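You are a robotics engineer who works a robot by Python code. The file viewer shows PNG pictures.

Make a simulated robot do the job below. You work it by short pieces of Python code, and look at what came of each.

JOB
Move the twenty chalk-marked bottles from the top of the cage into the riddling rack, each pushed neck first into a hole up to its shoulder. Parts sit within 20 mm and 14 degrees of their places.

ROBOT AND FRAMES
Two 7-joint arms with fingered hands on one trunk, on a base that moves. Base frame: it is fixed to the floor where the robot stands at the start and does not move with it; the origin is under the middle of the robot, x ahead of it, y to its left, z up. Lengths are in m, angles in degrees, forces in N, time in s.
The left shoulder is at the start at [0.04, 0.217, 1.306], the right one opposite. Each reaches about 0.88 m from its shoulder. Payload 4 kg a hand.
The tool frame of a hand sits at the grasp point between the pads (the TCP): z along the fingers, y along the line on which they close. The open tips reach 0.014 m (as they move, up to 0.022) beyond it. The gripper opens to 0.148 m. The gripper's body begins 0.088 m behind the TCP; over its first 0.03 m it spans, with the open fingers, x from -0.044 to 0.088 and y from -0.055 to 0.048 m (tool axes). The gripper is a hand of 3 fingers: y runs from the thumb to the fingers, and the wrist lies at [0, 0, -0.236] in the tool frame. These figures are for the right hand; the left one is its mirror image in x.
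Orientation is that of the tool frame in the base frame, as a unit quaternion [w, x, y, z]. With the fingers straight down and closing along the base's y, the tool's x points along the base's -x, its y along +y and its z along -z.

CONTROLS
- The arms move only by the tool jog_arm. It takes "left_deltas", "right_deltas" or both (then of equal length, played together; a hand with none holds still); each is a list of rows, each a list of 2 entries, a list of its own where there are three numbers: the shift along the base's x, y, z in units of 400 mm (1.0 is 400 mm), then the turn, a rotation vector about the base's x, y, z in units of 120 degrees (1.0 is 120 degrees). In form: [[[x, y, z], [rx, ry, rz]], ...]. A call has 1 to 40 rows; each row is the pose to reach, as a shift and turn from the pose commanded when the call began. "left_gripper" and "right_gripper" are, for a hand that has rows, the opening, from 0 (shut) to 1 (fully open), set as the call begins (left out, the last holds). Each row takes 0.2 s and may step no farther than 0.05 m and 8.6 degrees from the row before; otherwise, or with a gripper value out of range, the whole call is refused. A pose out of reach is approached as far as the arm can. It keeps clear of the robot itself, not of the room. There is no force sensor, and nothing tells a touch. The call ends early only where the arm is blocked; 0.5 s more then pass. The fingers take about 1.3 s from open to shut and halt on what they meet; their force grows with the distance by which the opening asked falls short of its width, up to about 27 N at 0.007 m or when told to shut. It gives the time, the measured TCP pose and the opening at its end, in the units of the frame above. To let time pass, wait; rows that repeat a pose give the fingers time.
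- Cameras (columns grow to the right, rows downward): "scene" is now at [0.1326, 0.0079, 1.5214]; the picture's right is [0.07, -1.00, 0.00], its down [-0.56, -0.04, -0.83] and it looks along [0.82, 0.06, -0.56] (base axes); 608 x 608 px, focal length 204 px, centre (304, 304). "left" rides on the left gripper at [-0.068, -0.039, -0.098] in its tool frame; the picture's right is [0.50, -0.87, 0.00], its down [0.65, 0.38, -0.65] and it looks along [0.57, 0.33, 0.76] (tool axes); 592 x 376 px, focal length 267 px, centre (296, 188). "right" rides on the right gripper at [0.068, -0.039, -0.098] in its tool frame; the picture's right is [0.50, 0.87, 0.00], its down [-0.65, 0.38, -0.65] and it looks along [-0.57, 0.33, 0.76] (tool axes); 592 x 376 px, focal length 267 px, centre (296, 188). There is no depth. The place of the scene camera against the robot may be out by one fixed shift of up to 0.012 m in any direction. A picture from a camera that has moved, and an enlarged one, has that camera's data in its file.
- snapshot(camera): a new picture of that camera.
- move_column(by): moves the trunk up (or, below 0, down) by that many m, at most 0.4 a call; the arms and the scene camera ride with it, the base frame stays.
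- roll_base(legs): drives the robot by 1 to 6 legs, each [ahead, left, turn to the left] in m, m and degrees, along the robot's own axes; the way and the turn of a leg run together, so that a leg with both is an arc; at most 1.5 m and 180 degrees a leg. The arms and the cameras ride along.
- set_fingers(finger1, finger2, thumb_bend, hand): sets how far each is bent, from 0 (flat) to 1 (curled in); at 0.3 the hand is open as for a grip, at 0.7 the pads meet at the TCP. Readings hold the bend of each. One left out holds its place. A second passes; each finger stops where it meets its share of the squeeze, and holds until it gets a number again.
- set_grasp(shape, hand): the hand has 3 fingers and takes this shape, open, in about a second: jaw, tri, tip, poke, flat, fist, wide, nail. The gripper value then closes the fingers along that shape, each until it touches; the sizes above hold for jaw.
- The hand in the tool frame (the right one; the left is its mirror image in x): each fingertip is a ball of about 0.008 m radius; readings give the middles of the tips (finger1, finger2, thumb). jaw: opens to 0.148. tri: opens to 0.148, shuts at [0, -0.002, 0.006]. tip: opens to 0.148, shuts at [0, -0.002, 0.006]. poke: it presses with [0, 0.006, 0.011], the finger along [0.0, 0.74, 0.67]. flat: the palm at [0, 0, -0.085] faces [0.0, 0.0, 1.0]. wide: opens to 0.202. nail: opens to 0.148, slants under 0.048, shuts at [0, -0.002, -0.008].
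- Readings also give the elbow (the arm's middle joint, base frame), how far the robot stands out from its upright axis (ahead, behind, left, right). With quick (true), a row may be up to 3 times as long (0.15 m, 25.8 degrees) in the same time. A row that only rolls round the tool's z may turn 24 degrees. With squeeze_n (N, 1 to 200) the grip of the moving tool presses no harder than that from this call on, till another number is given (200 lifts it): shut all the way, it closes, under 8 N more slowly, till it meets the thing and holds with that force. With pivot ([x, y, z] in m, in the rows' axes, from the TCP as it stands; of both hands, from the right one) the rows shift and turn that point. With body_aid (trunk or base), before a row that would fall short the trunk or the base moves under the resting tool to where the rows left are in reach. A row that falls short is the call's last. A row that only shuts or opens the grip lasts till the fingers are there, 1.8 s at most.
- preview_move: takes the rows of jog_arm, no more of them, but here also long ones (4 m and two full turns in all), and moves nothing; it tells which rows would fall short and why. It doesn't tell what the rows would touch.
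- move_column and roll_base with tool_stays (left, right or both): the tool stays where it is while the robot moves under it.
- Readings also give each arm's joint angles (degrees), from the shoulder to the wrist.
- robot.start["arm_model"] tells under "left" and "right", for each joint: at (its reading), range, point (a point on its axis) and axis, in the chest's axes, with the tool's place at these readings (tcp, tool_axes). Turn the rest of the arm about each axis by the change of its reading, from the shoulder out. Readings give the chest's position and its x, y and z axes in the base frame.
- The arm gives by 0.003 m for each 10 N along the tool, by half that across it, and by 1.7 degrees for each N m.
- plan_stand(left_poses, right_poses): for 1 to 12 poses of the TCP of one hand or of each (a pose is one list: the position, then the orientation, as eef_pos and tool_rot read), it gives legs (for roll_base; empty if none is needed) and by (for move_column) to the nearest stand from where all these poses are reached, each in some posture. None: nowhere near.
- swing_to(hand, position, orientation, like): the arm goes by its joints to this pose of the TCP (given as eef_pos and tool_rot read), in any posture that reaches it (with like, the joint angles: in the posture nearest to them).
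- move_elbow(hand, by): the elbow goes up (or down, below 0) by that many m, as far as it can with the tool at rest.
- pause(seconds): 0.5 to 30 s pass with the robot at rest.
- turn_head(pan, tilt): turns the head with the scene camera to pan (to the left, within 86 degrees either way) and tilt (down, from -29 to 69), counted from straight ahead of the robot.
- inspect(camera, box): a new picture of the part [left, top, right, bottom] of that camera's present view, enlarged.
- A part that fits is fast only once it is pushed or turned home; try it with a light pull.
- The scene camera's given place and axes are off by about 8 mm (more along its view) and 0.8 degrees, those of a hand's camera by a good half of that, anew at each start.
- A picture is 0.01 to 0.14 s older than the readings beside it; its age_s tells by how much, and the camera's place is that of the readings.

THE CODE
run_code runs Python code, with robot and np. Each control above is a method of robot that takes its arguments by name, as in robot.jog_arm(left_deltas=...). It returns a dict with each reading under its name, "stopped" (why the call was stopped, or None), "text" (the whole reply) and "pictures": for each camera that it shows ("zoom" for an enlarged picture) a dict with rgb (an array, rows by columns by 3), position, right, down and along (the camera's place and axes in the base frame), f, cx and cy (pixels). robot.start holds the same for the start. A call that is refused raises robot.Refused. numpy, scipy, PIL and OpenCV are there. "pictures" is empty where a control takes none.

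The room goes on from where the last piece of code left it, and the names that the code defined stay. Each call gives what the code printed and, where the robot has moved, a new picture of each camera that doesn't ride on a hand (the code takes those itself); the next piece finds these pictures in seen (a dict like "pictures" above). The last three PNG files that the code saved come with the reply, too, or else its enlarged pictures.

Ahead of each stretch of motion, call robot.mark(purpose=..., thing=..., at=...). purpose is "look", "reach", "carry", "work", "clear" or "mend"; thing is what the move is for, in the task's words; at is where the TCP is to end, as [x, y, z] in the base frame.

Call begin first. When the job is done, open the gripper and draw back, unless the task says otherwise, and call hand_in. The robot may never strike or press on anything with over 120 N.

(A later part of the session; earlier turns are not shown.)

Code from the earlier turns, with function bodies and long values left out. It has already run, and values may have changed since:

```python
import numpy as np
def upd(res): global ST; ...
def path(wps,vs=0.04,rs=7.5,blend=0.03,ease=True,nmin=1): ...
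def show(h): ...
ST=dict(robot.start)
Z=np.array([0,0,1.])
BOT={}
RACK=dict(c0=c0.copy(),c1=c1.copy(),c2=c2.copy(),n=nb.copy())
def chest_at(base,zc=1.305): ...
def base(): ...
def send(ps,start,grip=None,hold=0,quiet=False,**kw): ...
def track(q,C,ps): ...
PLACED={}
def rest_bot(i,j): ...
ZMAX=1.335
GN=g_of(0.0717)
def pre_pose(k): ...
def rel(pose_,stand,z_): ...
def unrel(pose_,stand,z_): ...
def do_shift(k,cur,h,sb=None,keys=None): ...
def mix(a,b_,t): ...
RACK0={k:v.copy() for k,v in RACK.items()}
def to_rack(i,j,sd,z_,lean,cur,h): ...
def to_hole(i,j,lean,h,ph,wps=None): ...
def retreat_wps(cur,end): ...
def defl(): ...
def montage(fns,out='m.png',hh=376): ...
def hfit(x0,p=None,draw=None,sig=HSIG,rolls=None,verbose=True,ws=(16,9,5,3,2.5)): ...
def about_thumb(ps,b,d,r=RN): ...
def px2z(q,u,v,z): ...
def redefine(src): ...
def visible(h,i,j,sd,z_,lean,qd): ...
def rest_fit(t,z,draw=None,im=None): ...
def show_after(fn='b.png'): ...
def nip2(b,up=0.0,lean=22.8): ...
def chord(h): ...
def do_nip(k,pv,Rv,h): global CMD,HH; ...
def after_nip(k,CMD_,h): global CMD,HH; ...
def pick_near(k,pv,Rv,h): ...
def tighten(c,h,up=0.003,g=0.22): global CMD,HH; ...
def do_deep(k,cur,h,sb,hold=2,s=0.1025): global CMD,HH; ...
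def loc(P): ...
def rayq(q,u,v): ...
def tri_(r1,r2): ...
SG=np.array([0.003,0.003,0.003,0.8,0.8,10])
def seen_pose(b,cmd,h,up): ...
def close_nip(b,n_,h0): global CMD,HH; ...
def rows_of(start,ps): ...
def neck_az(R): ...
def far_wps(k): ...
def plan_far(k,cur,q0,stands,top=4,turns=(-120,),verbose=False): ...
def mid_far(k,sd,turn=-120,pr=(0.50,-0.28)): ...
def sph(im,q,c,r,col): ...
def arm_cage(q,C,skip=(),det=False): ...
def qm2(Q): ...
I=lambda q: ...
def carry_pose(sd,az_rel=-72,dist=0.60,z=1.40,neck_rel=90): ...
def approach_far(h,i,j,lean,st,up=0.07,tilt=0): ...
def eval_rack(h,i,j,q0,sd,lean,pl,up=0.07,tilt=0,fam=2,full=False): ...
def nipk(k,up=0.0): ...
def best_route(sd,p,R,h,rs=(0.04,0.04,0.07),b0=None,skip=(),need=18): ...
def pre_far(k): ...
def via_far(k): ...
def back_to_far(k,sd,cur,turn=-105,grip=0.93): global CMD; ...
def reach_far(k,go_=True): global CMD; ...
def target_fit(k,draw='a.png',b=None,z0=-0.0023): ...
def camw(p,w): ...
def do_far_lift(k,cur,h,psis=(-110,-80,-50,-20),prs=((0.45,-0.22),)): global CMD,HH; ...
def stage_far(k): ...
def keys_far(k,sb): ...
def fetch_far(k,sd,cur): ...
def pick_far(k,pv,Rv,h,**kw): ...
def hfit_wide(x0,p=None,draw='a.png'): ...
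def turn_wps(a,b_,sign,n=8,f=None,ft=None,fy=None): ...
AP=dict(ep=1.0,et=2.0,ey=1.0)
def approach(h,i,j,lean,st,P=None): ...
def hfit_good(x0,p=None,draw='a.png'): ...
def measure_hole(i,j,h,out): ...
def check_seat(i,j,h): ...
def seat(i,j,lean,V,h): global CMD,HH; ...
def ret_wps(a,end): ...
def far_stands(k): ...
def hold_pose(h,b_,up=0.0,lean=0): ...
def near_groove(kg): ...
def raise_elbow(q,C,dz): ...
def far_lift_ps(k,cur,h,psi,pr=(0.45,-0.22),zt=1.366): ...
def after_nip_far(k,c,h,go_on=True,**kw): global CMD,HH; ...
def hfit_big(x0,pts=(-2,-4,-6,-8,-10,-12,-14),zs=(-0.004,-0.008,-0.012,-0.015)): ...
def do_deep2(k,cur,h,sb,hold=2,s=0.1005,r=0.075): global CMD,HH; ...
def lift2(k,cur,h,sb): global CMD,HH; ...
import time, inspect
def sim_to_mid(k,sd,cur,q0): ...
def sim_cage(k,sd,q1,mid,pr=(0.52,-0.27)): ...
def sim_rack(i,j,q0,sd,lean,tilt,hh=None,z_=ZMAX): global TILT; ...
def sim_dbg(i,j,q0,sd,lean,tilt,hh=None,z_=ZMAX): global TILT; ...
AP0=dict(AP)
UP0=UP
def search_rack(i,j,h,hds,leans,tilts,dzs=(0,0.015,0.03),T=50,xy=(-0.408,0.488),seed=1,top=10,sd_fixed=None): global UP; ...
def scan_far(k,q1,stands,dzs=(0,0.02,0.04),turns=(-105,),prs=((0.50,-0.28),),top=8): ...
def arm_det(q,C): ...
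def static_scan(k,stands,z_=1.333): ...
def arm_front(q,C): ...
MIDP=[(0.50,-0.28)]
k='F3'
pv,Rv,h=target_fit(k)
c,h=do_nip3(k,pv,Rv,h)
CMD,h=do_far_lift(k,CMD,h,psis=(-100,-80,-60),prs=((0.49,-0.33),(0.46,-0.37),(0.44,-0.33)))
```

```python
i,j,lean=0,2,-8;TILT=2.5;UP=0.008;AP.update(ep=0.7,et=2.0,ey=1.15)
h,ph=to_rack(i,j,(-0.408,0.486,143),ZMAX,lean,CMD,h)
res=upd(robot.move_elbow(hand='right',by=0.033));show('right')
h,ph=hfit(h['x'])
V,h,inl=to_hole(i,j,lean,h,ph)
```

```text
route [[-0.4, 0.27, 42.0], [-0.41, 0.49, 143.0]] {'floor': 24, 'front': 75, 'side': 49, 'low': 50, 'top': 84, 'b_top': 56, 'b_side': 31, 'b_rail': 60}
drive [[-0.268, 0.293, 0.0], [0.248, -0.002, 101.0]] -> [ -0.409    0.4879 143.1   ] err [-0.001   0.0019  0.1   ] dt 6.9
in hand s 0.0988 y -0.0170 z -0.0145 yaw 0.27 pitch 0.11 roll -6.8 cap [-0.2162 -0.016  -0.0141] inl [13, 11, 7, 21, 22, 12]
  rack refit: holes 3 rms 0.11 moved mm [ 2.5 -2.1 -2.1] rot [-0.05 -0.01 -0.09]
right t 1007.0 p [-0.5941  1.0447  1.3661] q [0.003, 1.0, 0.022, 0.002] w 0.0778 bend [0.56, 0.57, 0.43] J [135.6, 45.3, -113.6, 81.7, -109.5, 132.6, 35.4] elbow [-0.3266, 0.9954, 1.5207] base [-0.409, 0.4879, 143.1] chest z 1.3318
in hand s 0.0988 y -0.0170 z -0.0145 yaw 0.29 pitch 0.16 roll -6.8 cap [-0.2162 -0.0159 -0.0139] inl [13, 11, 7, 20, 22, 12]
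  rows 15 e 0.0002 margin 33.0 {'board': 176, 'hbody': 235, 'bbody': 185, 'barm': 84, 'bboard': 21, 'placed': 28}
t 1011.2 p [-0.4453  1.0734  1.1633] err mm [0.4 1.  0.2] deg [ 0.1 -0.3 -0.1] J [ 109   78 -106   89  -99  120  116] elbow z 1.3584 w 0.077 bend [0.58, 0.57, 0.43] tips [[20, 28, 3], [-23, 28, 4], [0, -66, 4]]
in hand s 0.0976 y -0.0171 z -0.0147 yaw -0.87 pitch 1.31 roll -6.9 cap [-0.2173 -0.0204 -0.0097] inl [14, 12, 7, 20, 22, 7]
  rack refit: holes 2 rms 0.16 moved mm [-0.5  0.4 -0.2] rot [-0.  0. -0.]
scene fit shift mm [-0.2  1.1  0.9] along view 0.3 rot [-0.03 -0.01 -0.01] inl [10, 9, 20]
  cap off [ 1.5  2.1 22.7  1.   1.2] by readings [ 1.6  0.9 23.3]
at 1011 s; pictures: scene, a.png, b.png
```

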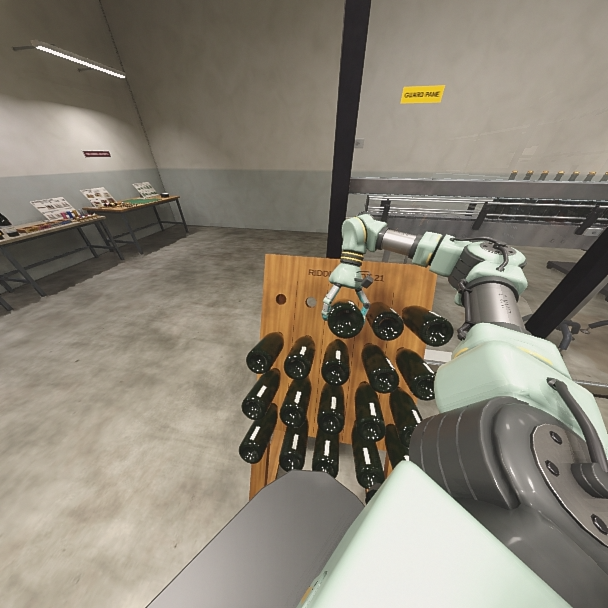

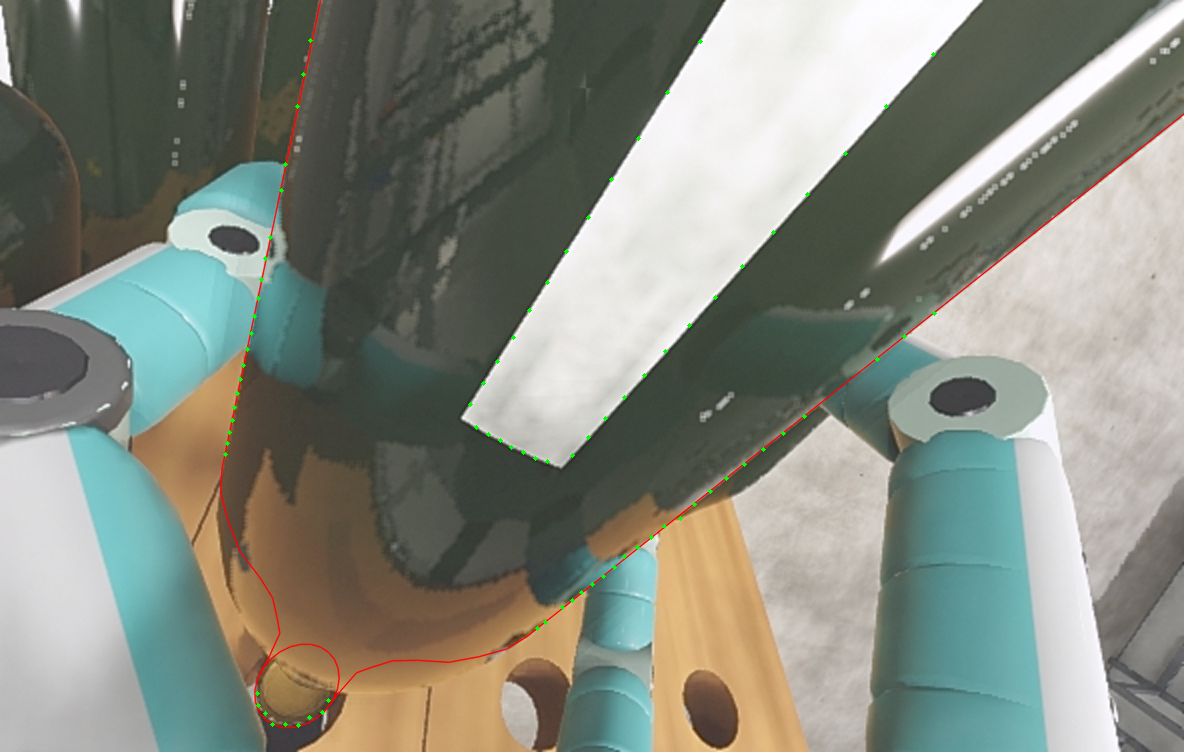

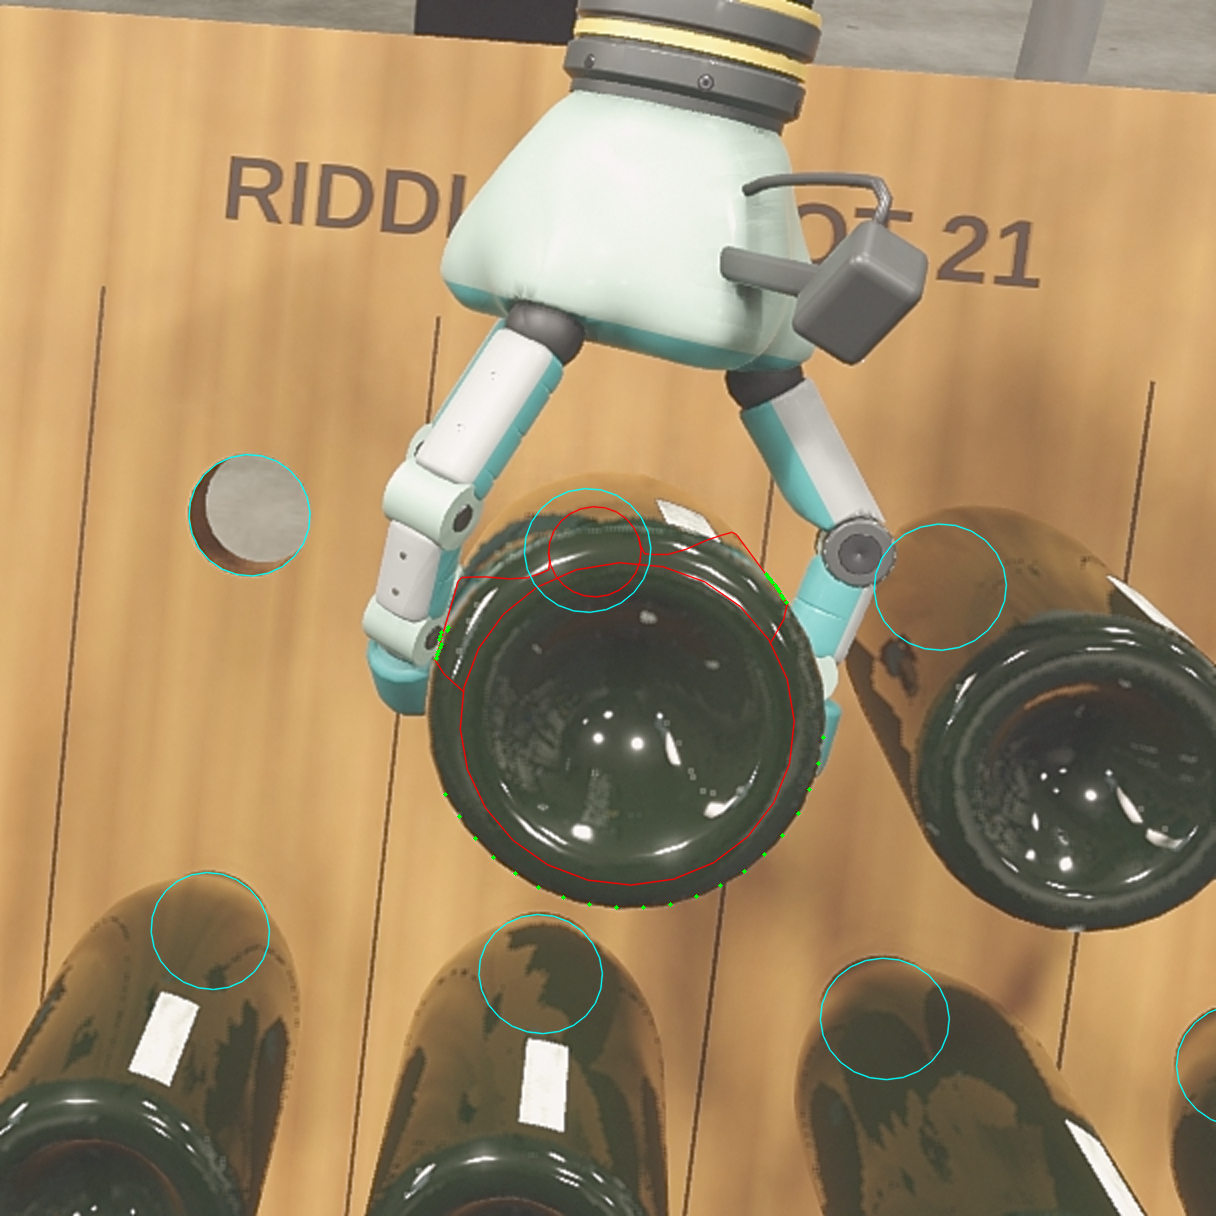

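```python
TILT=1.5
CMD,h=seat(i,j,lean,V,h)
montage(['a.png','b.png'])
TILT=0;UP=UP0;AP.update(AP0);SN=0.103
k='F2';q=np.radians(ST['right_joint angles'])
redefine(inspect.getsource(keys_far).replace("    un=19 if","    if k in('F2','F1'): return [(c0+Z*0.016+a*0.004,0.5,0),(c0+d*0.1+Z*0.032+a*0.011,1,-2.8),(c0+d*0.5+Z*0.038+a*0.009,1,-8.4),(c0+d*0.88+Z*0.032+a*0.003,1,-13.3),(c1+Z*0.016+a*0.001,0.5,-14),(c1-Z*0.001,0,-14)]\n    un=19 if"))
MIDP[0]=(0.47,-0.33)
def sim_to_mid(k,sd,cur,q0,turn=-105):
    sd0=tuple(base());z0=ST['chest position'][2];C0=chest_at(sd0,z0);mid=mid_far(k,sd,turn);end=unrel(rel(mid,sd,ZMAX),sd0,z0);w=retreat_wps(cur,end)[:3]
    Q1,e1=track(q0,C0,path(w+ret_wps(w[-1],end),vs=0.06,rs=11,blend=0,ease=False));return Q1[-1],mid
q1,mid=sim_to_mid(k,(-0.01,0.238,50),CMD,q,-95);print(I(q1),mid[0])
o2=scan_far(k,q1,[(x,0.238,hd_) for x in(-0.025,-0.015,-0.005,0.005) for hd_ in(46,49,52,55)],dzs=(0,0.02),turns=(-95,),prs=(None,),top=8)
```

```text
t 1013.9 p [-0.448   1.168   1.1012] err mm [-2.  -0.9  4.7] deg [-0.7 -0.1 -1. ] J [ 101   68 -112   60  -96  116   95] elbow z 1.3517 w 0.0763 bend [0.58, 0.57, 0.43] tips [[20, 28, 3], [-20, 27, 4], [0, -66, 4]]
in hand s 0.0984 y -0.0173 z -0.0147 yaw -0.72 pitch 1.00 roll -7.1 cap [-0.2165 -0.02   -0.0109] inl [14, 12, 7, 20, 19, 0]
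scene fit shift mm [-0.   1.3  0.7] along view 0.6 rot [-0.03 -0.    0.  ] inl [10, 10, 4, 4, 10, 10, 20]
  seated: cap off [  1.2   6.6 -87.9   0.8   4.2]
[134, 49, -113, 89, -108, 128, 45] [0.5449 0.3859 1.345 ]
F2 (26.5, (-0.015, 0.238, 52), 0, -95, 13, 4, (22, 'front'), 0.632, [116, 52, -114, 45, -91, 101, -80])
F2 (26.0, (-0.005, 0.238, 49), 0, -95, 14, 4, (20, 'front'), 0.631, [114, 49, -111, 46, -91, 101, -78])
F2 (25.0, (0.005, 0.238, 46), 0.02, -95, 14, 3, (19, 'front'), 0.631, [115, 45, -115, 46, -86, 98, -77])
F2 (24.9, (0.005, 0.238, 46), 0, -95, 14, 4, (18, 'front'), 0.631, [113, 45, -110, 46, -91, 100, -77])
F2 (24.4, (0.005, 0.238, 49), 0, -95, 17, 3, (14, 'front'), 0.622, [115, 51, -111, 51, -92, 99, -75])
F2 (23.7, (-0.005, 0.238, 49), 0.02, -95, 11, 3, (21, 'front'), 0.631, [116, 48, -117, 46, -86, 98, -79])
F2 (23.7, (-0.005, 0.238, 52), 0, -95, 14, 3, (16, 'front'), 0.623, [117, 54, -113, 50, -92, 100, -76])
F2 (23.6, (-0.025, 0.238, 55), 0, -95, 10, 3, (23, 'front'), 0.633, [118, 55, -116, 44, -92, 102, -82])
at 1016 s; pictures: scene, m.png
```

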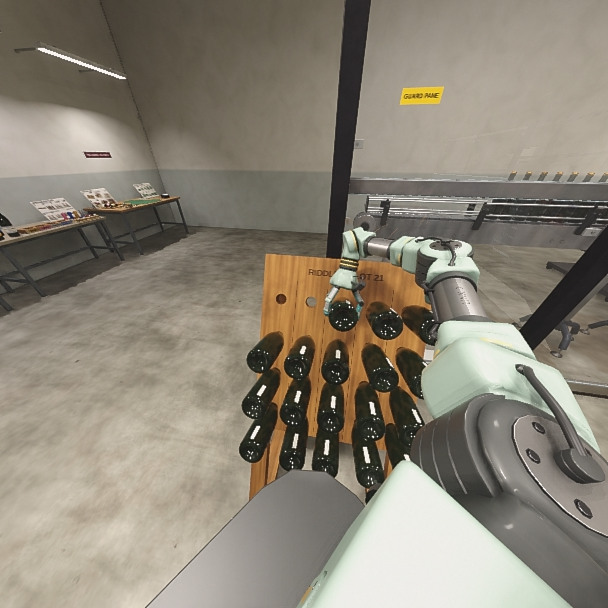

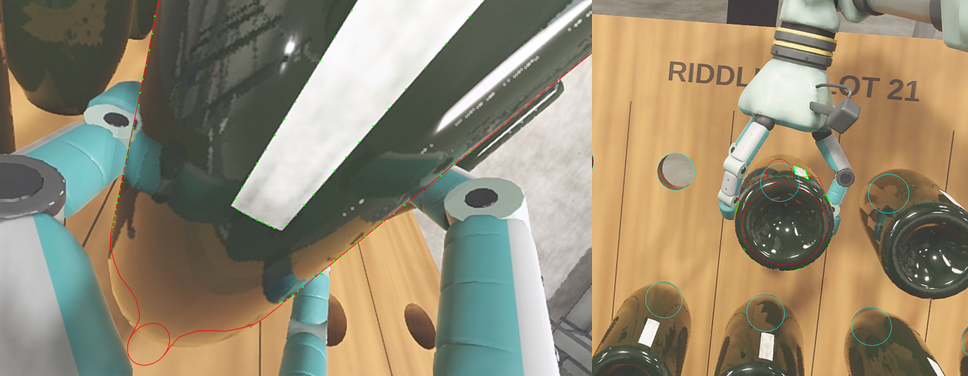

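```python
src=inspect.getsource(rest_fit).replace("def rest_fit(t,z,draw=None,im=None):","def rest_fit(t,z,draw=None,im=None,sag0=6.5):").replace("x0=np.array([0.087,0,5,0,0,0.0])","x0=np.array([0.087,0,sag0,0,0,0.0])").replace("B([0.087,0,5,r,0,0])","B([0.087,0,sag0,r,0,0])");redefine(src)
sd=(-0.004,0.238,50)
back_to_far(k,sd,CMD,turn=-95)
reach_far(k,go_=False)
```

```text
rows 20 e 0.0001 margin 26.0 {'board': 43, 'hbody': 261, 'placed': 13} [[-0.34, 0.24, 63.96], [-0.0, 0.24, 50.0]] {'floor': 22, 'front': 54, 'side': 34, 'low': 50, 'top': 43}
t 1021.8 p [-0.5879  1.0359  1.3444] err mm [-1.2  2.   4. ] deg [ 0.1 -0.  -0.2] J [ 134   48 -113   88 -108  128   45] elbow z 1.5069 w 0.1379 bend [0.32, 0.33, 0.33] tips [[67, 39, 6], [-67, 39, 7], [0, -78, 6]]
drive [[-0.281, -0.009, -79.135], [0.184, -0.282, -13.965]] -> [-0.0009  0.2408 50.1   ] err [0.0031 0.0028 0.1   ] dt 6.4
right t 1028.2 p [0.5517 0.3945 1.3428] q [-0.001, -0.687, 0.727, 0.0] w 0.1379 bend [0.32, 0.33, 0.33] J [134.3, 48.1, -113.2, 88.2, -107.5, 127.7, 45.0] elbow [0.5083, 0.1224, 1.5084] base [-0.0009, 0.2408, 50.1] chest z 1.3301
  rest (0, 2) depth 91.2 yaw -0.5 sag 6.8 roll -16 [10, 10, 4, 4, 7, 7, 20]
rows 13 e 0.0001 margin [34. 65. 15. 16. 55. 37. 85.] reach 0.628 (21, 'front') {'front': 183, 'side': 115, 'low': 50, 'top': 26} | every row is in reach | expect [125, 42, -121, 38, -97, 118, -87]
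at 1028 s; pictures: scene, b.png
```

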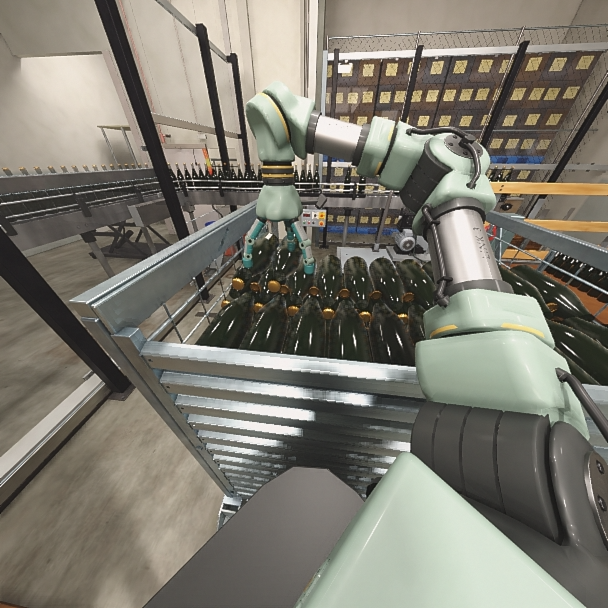

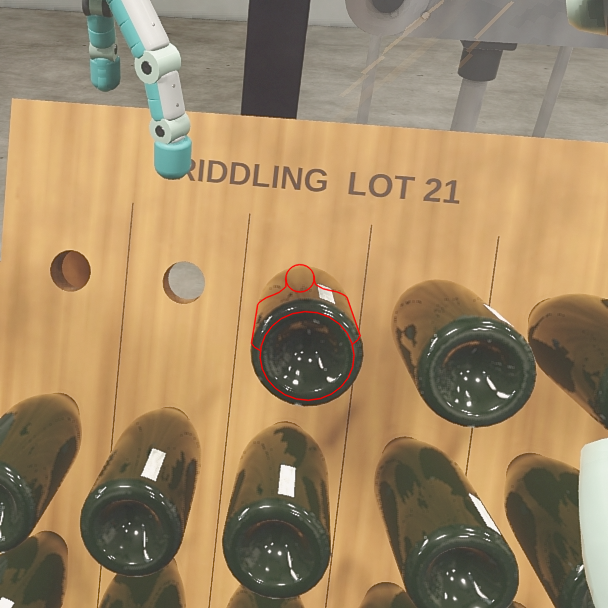

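```python
reach_far(k);pv,Rv,h=target_fit(k)
assert sum(h['inl'])>50 and h['inl'][5]>6
c,h=do_nip3(k,pv,Rv,h)
```

```text
rows 13 e 0.0001 margin [34. 65. 15. 16. 55. 37. 85.] reach 0.628 (21, 'front') {'front': 183, 'side': 115, 'low': 50, 'top': 26} | every row is in reach | expect [125, 42, -121, 38, -97, 118, -87]
t 1032.1 p [0.7359 0.395  1.3465] err mm [ 4.2 -1.3 -2. ] deg [-0.  -0.   0.2] J [ 126   43 -121   40  -98  118  -87] elbow z 1.4855 w 0.1379 bend [0.32, 0.33, 0.33] tips [[67, 39, 6], [-67, 39, 7], [0, -78, 6]]
  elbow [0.5184, 0.1693, 1.4855]
in hand s 0.1240 y -0.0054 z 0.0776 yaw -0.23 pitch 0.06 roll -10.3 cap [-0.191  -0.0062  0.0778] inl [5, 2, 5, 14, 26, 9]
  hand seen - given mm [ 1.   3.9 -2.9] used [ 1.1  3.9 -2.6] deg [ 0.   -0.02  0.04]
  e 0.0001 margin 17.0 rail 20
t 1033.8 p [0.756  0.4022 1.2655] err mm [ 0.6 -2.7  4.6] deg [ 0.2 -0.1 -0. ] J [ 116   52 -112   50  -93  101  -76] elbow z 1.433 w 0.1259 bend [0.36, 0.36, 0.36] tips [[62, 35, 7], [-62, 35, 6], [0, -73, 6]]
in hand s 0.1036 y -0.0208 z 0.0024 yaw -0.10 pitch 0.05 roll -17.3 cap [-0.2114 -0.0212  0.0026] inl [10, 7, 7, 16, 25, 11]
  close1 1035.8 [0.56, 0.54, 0.4] [10.3, 7.7]
  close2 1036.6 [0.56, 0.54, 0.4] [9.2, 7.1] [[0.0242, 0.0246, 0.004], [-0.0301, 0.0256, 0.0053], [-0.0004, -0.071, 0.0052]]
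in hand s 0.1020 y -0.0218 z 0.0010 yaw -0.05 pitch 0.34 roll -15.8 cap [-0.213  -0.022   0.0023] inl [10, 8, 7, 12, 25, 11]
  chord mm -3.9
at 1037 s; pictures: scene, a.png
```

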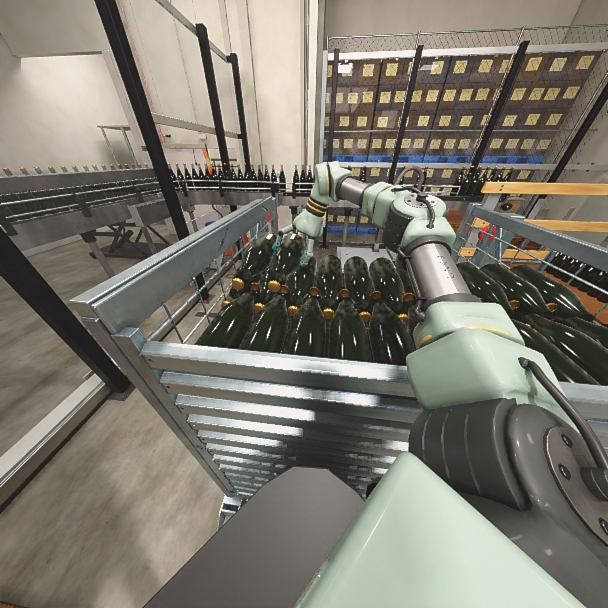

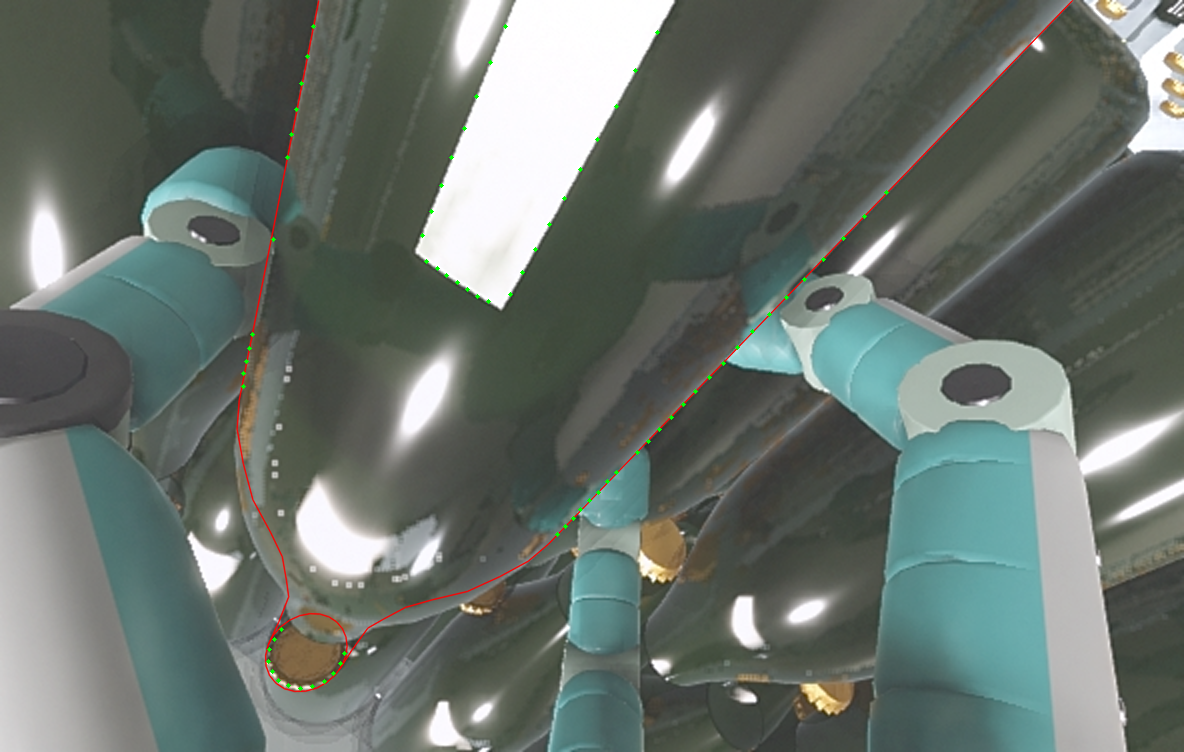

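```python
b=BOT[k];c2=(c[0]+np.array([-0.0012,0.0018,0.002]),c[1])
res=send([c2]*3,c,grip=0.25);CMD=c=c2
h,p=hfit(h['x'],draw='a.png',sig=SG);HH=h;print(defl(),chord(h),ST['right_fingertips'])
```

```text
t 1037.8 p [0.7553 0.4002 1.2652] err mm [ 1.1 -6.5  1.3] deg [-0.3  0.2 -0.1] J [ 116   52 -112   50  -93  101  -77] elbow z 1.4319 w 0.0814 bend [0.56, 0.54, 0.4] tips [[24, 25, 4], [-30, 26, 5], [0, -72, 4]]
in hand s 0.1020 y -0.0223 z 0.0012 yaw -0.02 pitch 0.36 roll -15.8 cap [-0.213  -0.0224  0.0026] inl [10, 8, 7, 10, 26, 11]
[9.2, 7.1] -0.0030111837537652036 [[0.0242, 0.0246, 0.004], [-0.0301, 0.0256, 0.0053], [-0.0001, -0.0721, 0.0038]]
at 1038 s; pictures: scene, a.png
```

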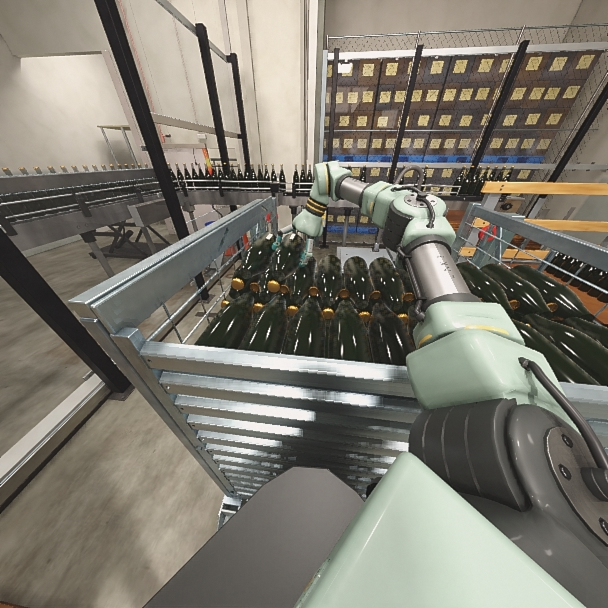

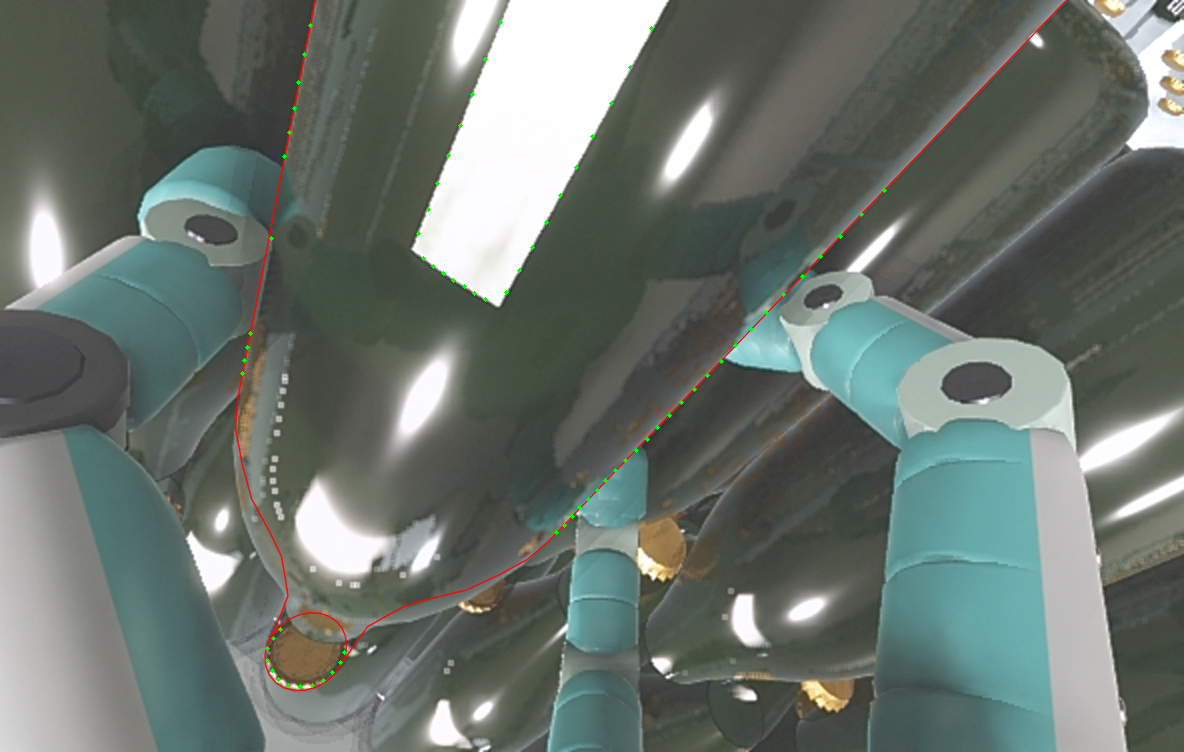

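```python
robot.mark(purpose='mend',thing='uneven fingertip grip on the chalk-marked bottle',at=c[0].tolist())
c2=about_thumb((c[0]+np.array([0.0008,-0.0008,-0.0005]),c[1]),b,0.8)
res=send([c2]*4,c,grip=GN);CMD=c=c2
h,p=hfit(np.array([0.1025,-0.021,0.004,0,0,h['x'][5]-3]),sig=np.array([0.004,0.003,0.003,0.8,0.8,10]),rolls=h['x'][5]+np.arange(-14,8,1.));HH=h
dz=float(np.clip(0.0045-h['x'][2],-0.002,0.001));n_=(c[0]+Z*dz,c[1])
res=send([n_]*4,c,grip=0.36,quiet=True);CMD=n_;print('close1',ST['clock'],ST['right_bend'],defl())
res=send([n_]*3,n_,grip=0.28,quiet=True);print('close2',ST['clock'],ST['right_bend'],defl(),ST['right_fingertips'])
c=n_;h,p=hfit(h['x']-np.array([0,0,0.003,0,0,0]),draw='a.png',sig=SG);HH=h;print(chord(h))
```

```text
t 1039.2 p [0.7564 0.3984 1.2661] err mm [ 1.4 -7.2  1.7] deg [ 0.2  0.2 -0.1] J [ 117   51 -113   48  -93  102  -78] elbow z 1.4346 w 0.1341 bend [0.35, 0.35, 0.32] tips [[63, 37, 6], [-62, 37, 5], [0, -76, 8]]
in hand s 0.1014 y -0.0238 z 0.0040 yaw 0.01 pitch 0.33 roll -16.2 cap [-0.2136 -0.0238  0.0053] inl [10, 7, 7, 14, 26, 12]
close1 1043.0 [0.58, 0.54, 0.41] [11.1, 9.0]
close2 1044.2 [0.58, 0.54, 0.41] [9.8, 5.8] [[0.0217, 0.0239, 0.0034], [-0.0301, 0.0241, 0.0048], [-0.0002, -0.0727, 0.0033]]
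in hand s 0.1004 y -0.0225 z 0.0027 yaw -0.06 pitch 0.41 roll -17.3 cap [-0.2146 -0.0227  0.0042] inl [9, 7, 7, 14, 24, 11]
-0.0010190342769813916
at 1044 s; pictures: scene, a.png
```

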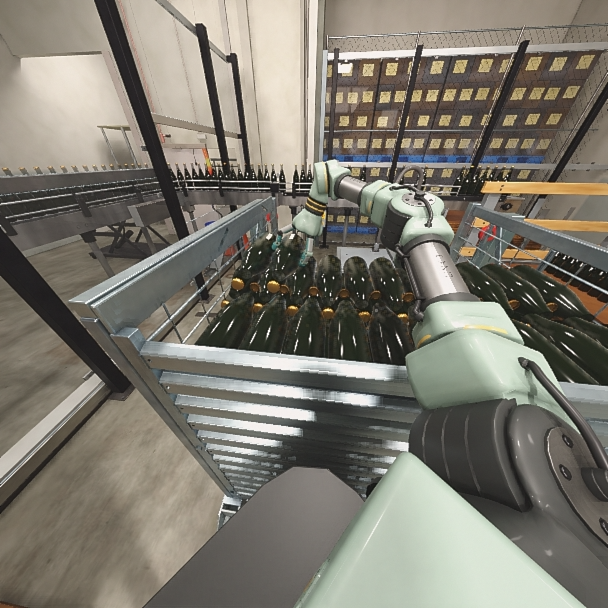

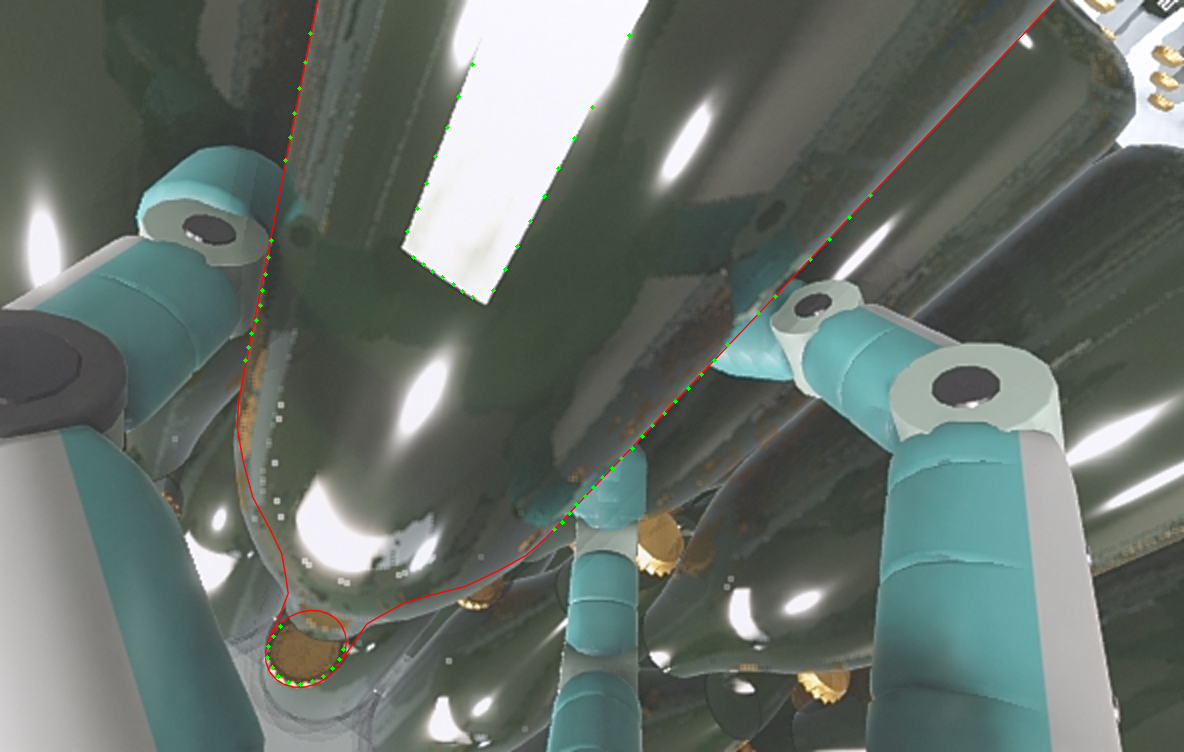

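```python
c2=(c[0]+np.array([-0.001,0.006,0.0]),c[1])
res=send([c2]*3,c);CMD=c=c2
h,p=hfit(h['x'],draw='a.png',sig=SG);HH=h;print(defl(),chord(h),ST['right_fingertips'])
```

```text
t 1045.1 p [0.7565 0.4011 1.265 ] err mm [  2.5 -10.5   0.1] deg [-0.2  0.  -0.1] J [ 116   51 -113   48  -93  102  -78] elbow z 1.4347 w 0.081 bend [0.58, 0.54, 0.41] tips [[22, 24, 3], [-30, 24, 5], [0, -73, 3]]
in hand s 0.1002 y -0.0226 z 0.0025 yaw -0.06 pitch 0.26 roll -17.2 cap [-0.2148 -0.0228  0.0035] inl [9, 7, 7, 14, 26, 11]
[9.8, 5.8] -0.0012228371634566658 [[0.0217, 0.0239, 0.0034], [-0.0301, 0.0241, 0.0048], [-0.0002, -0.0727, 0.0033]]
at 1045 s; pictures: scene, a.png
```

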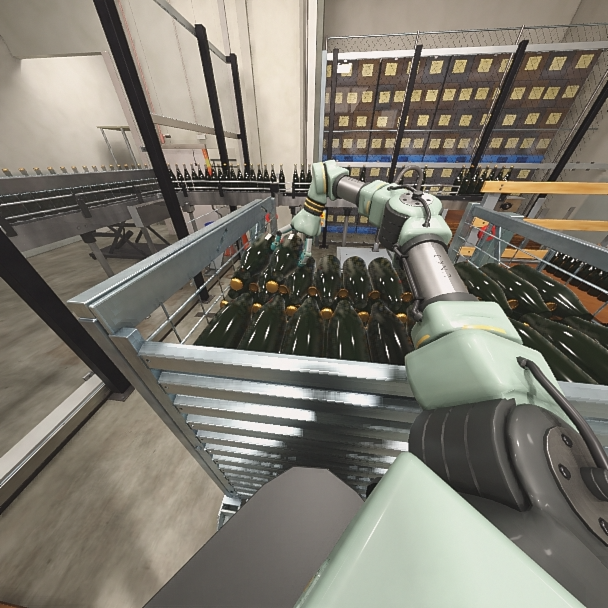

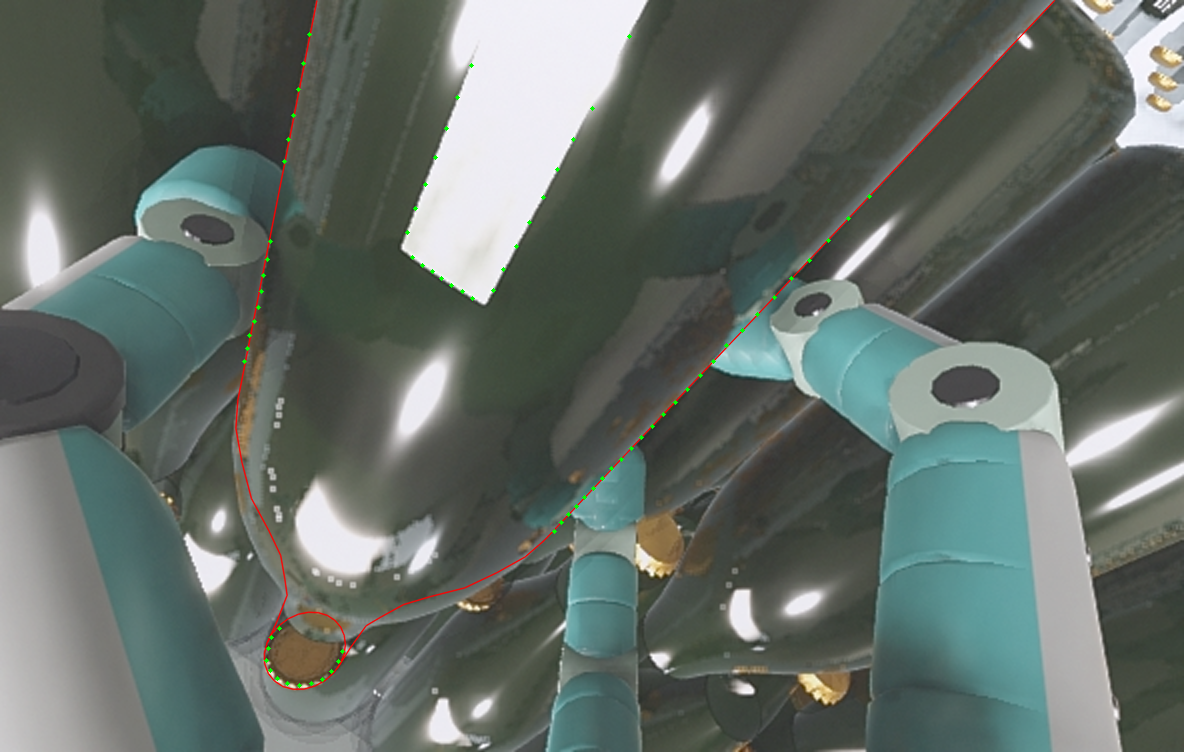

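```python
c1=(c[0]+np.array([0.001,-0.008,0.002]),c[1]);c2=(c1[0]+np.array([0,-0.0005,0.008]),c[1])
res=send([c1,mix(c1,c2,0.3),mix(c1,c2,0.6),c2,c2],c,grip=0.30);CMD=c=c2
h,p=hfit(h['x'],draw='a.png',sig=np.array([0.003,0.003,0.003,1.5,2,10]));HH=h;print(defl(),chord(h),ST['right_fingertips'])
```

```text
t 1046.7 p [0.7566 0.3997 1.271 ] err mm [ 1.6 -3.4 -3.9] deg [-0.9  0.1 -0.1] J [ 118   51 -113   48  -94  104  -78] elbow z 1.4378 w 0.0806 bend [0.58, 0.53, 0.4] tips [[22, 24, 4], [-31, 24, 6], [0, -73, 3]]
in hand s 0.1000 y -0.0230 z 0.0035 yaw -0.67 pitch 0.36 roll -16.9 cap [-0.215  -0.0255  0.0049] inl [9, 7, 7, 11, 25, 11]
[9.6, 5.5] -0.0005318014179158453 [[0.0224, 0.024, 0.004], [-0.0306, 0.024, 0.0056], [-0.0002, -0.0727, 0.0033]]
at 1047 s; pictures: scene, a.png
```

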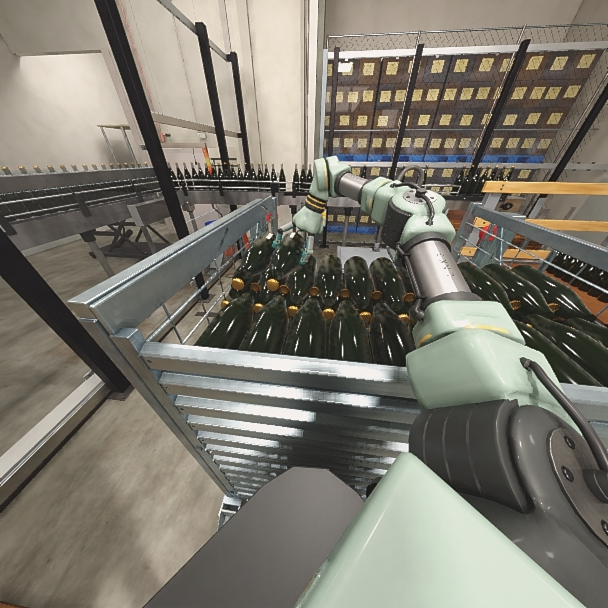

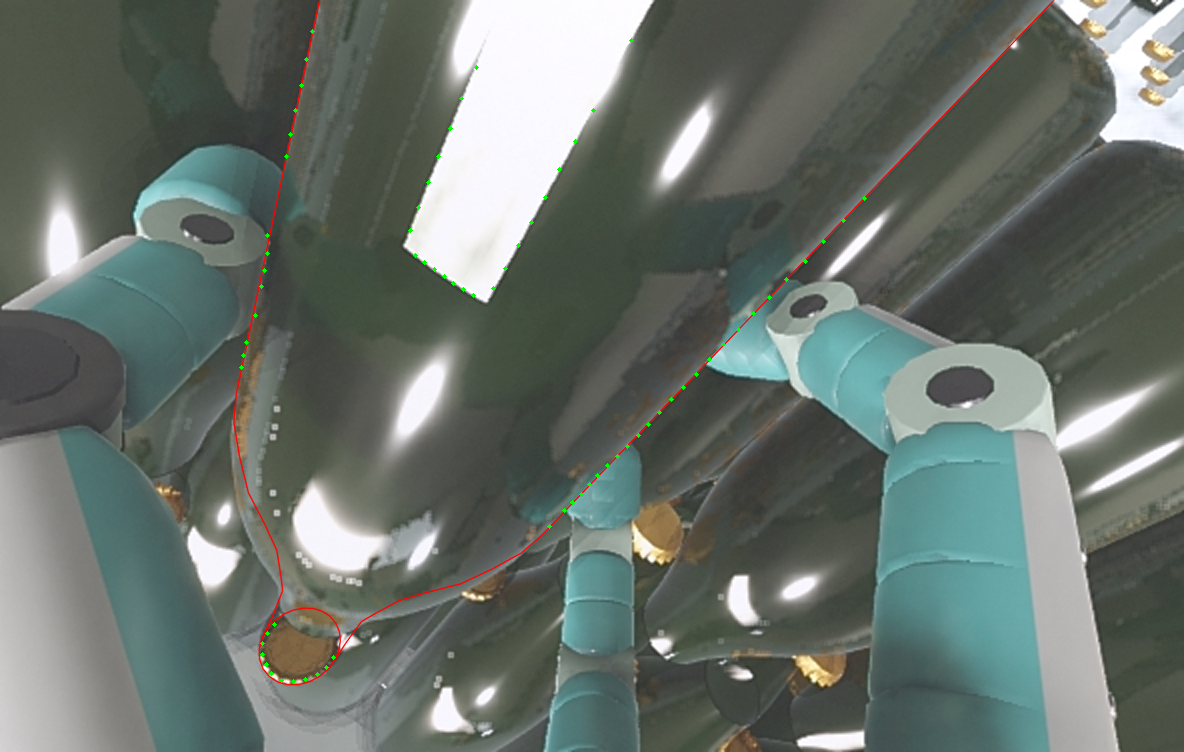

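```python
redefine(inspect.getsource(do_shift).replace("def do_shift(k,cur,h,sb=None,keys=None):","def do_shift(k,cur,h,sb=None,keys=None,up0=0.0):").replace("    def mix(a,b_,t)","    st=(st[0]+Z*up0,st[1])\n    def mix(a,b_,t)").replace("for t in(0.15,0.45)]","for t in((0.15,0.45) if up0<0.004 else (0.4,))]"))
sb=stage_far(k);CMD,h,sb=do_shift(k,c,h,sb,keys_far(k,sb),up0=0.007);HH=h
assert ST['right_gripper_width']>0.068 and sum(h['inl'])>45 and h['x'][2]<0.012,'slipped in shift'
```

```text
rows 10 {'front': 349, 'side': 143, 'low': 44, 'top': 35, 'b_top': 39, 'b_side': 158, 'b_rail': 189} margin 21.0
t 1049.5 p [0.7371 0.3161 1.3057] err mm [-3.6 -3.   2.9] deg [ 0.1  0.2 -0.7] J [ 130   53 -125   54 -104  120  -86] elbow z 1.4745 w 0.0805 bend [0.58, 0.53, 0.4] tips [[22, 24, 4], [-32, 23, 6], [-1, -73, 4]]
in hand s 0.0998 y -0.0234 z 0.0044 yaw -0.93 pitch 0.42 roll -17.0 cap [-0.2152 -0.0269  0.006 ] inl [10, 8, 7, 12, 22, 12]
t 1050.6 p [0.737  0.304  1.2735] err mm [-4.6 -2.6  1.9] deg [ 0.1 -0.3 -0.7] J [ 129   58 -124   61 -106  115  -80] elbow z 1.4539 w 0.0805 bend [0.58, 0.53, 0.4] tips [[21, 24, 4], [-32, 23, 6], [-1, -73, 4]]
in hand s 0.0997 y -0.0235 z 0.0044 yaw -1.06 pitch 0.37 roll -17.0 cap [-0.2153 -0.0275  0.0058] inl [10, 8, 7, 16, 25, 12]
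  staged off mm [-0.3  0.7 -1.8] ax [-0.     0.012 -0.001]
at 1051 s; pictures: scene, a.png
```

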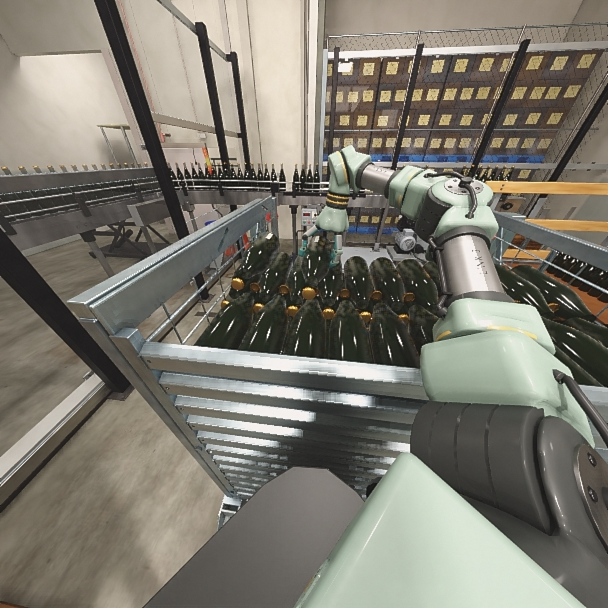

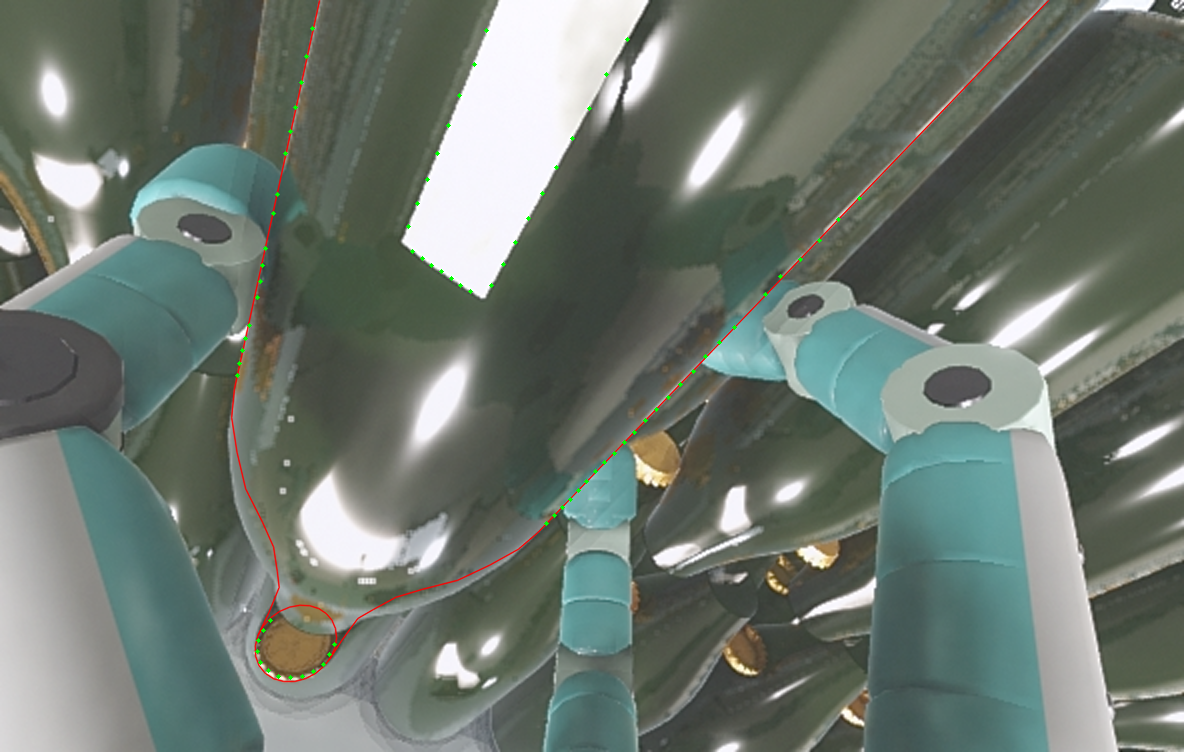

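```python
CMD,h=do_deep2(k,CMD,h,sb);HH=h
CMD,h=lift2(k,CMD,h,sb);HH=h
```

```text
t 1053.7 p [0.7372 0.3082 1.2619] err mm [-3.6 -2.1  3.2] deg [ 0.1 -0.1 -0.6] J [ 127   53 -128   58 -108  117  -81] elbow z 1.4614 w 0.1343 bend [0.34, 0.34, 0.34] tips [[65, 38, 6], [-64, 38, 6], [1, -76, 5]]
in hand s 0.1005 y -0.0207 z -0.0107 yaw 0.51 pitch 0.17 roll -10.6 cap [-0.2145 -0.0188 -0.01  ] inl [12, 8, 7, 14, 24, 11]
  close1 1055.2 [0.5, 0.5, 0.39] [3.9, 4.4]
  close2 1056.0 [0.56, 0.56, 0.42] [10.9, 11.2]
t 1057.9 p [0.6983 0.3075 1.3328] err mm [-1.5 -1.5  2.1] deg [-0.3 -0.1 -0.6] J [ 138   51 -131   63 -110  127  -82] elbow z 1.5024 w 0.0777 bend [0.56, 0.56, 0.42] tips [[22, 28, 3], [-23, 28, 4], [-1, -67, 4]]
in hand s 0.1006 y -0.0176 z -0.0130 yaw 0.48 pitch 0.27 roll -10.5 cap [-0.2144 -0.0158 -0.012 ] inl [12, 9, 7, 20, 20, 10]
at 1058 s; pictures: scene, a.png
```

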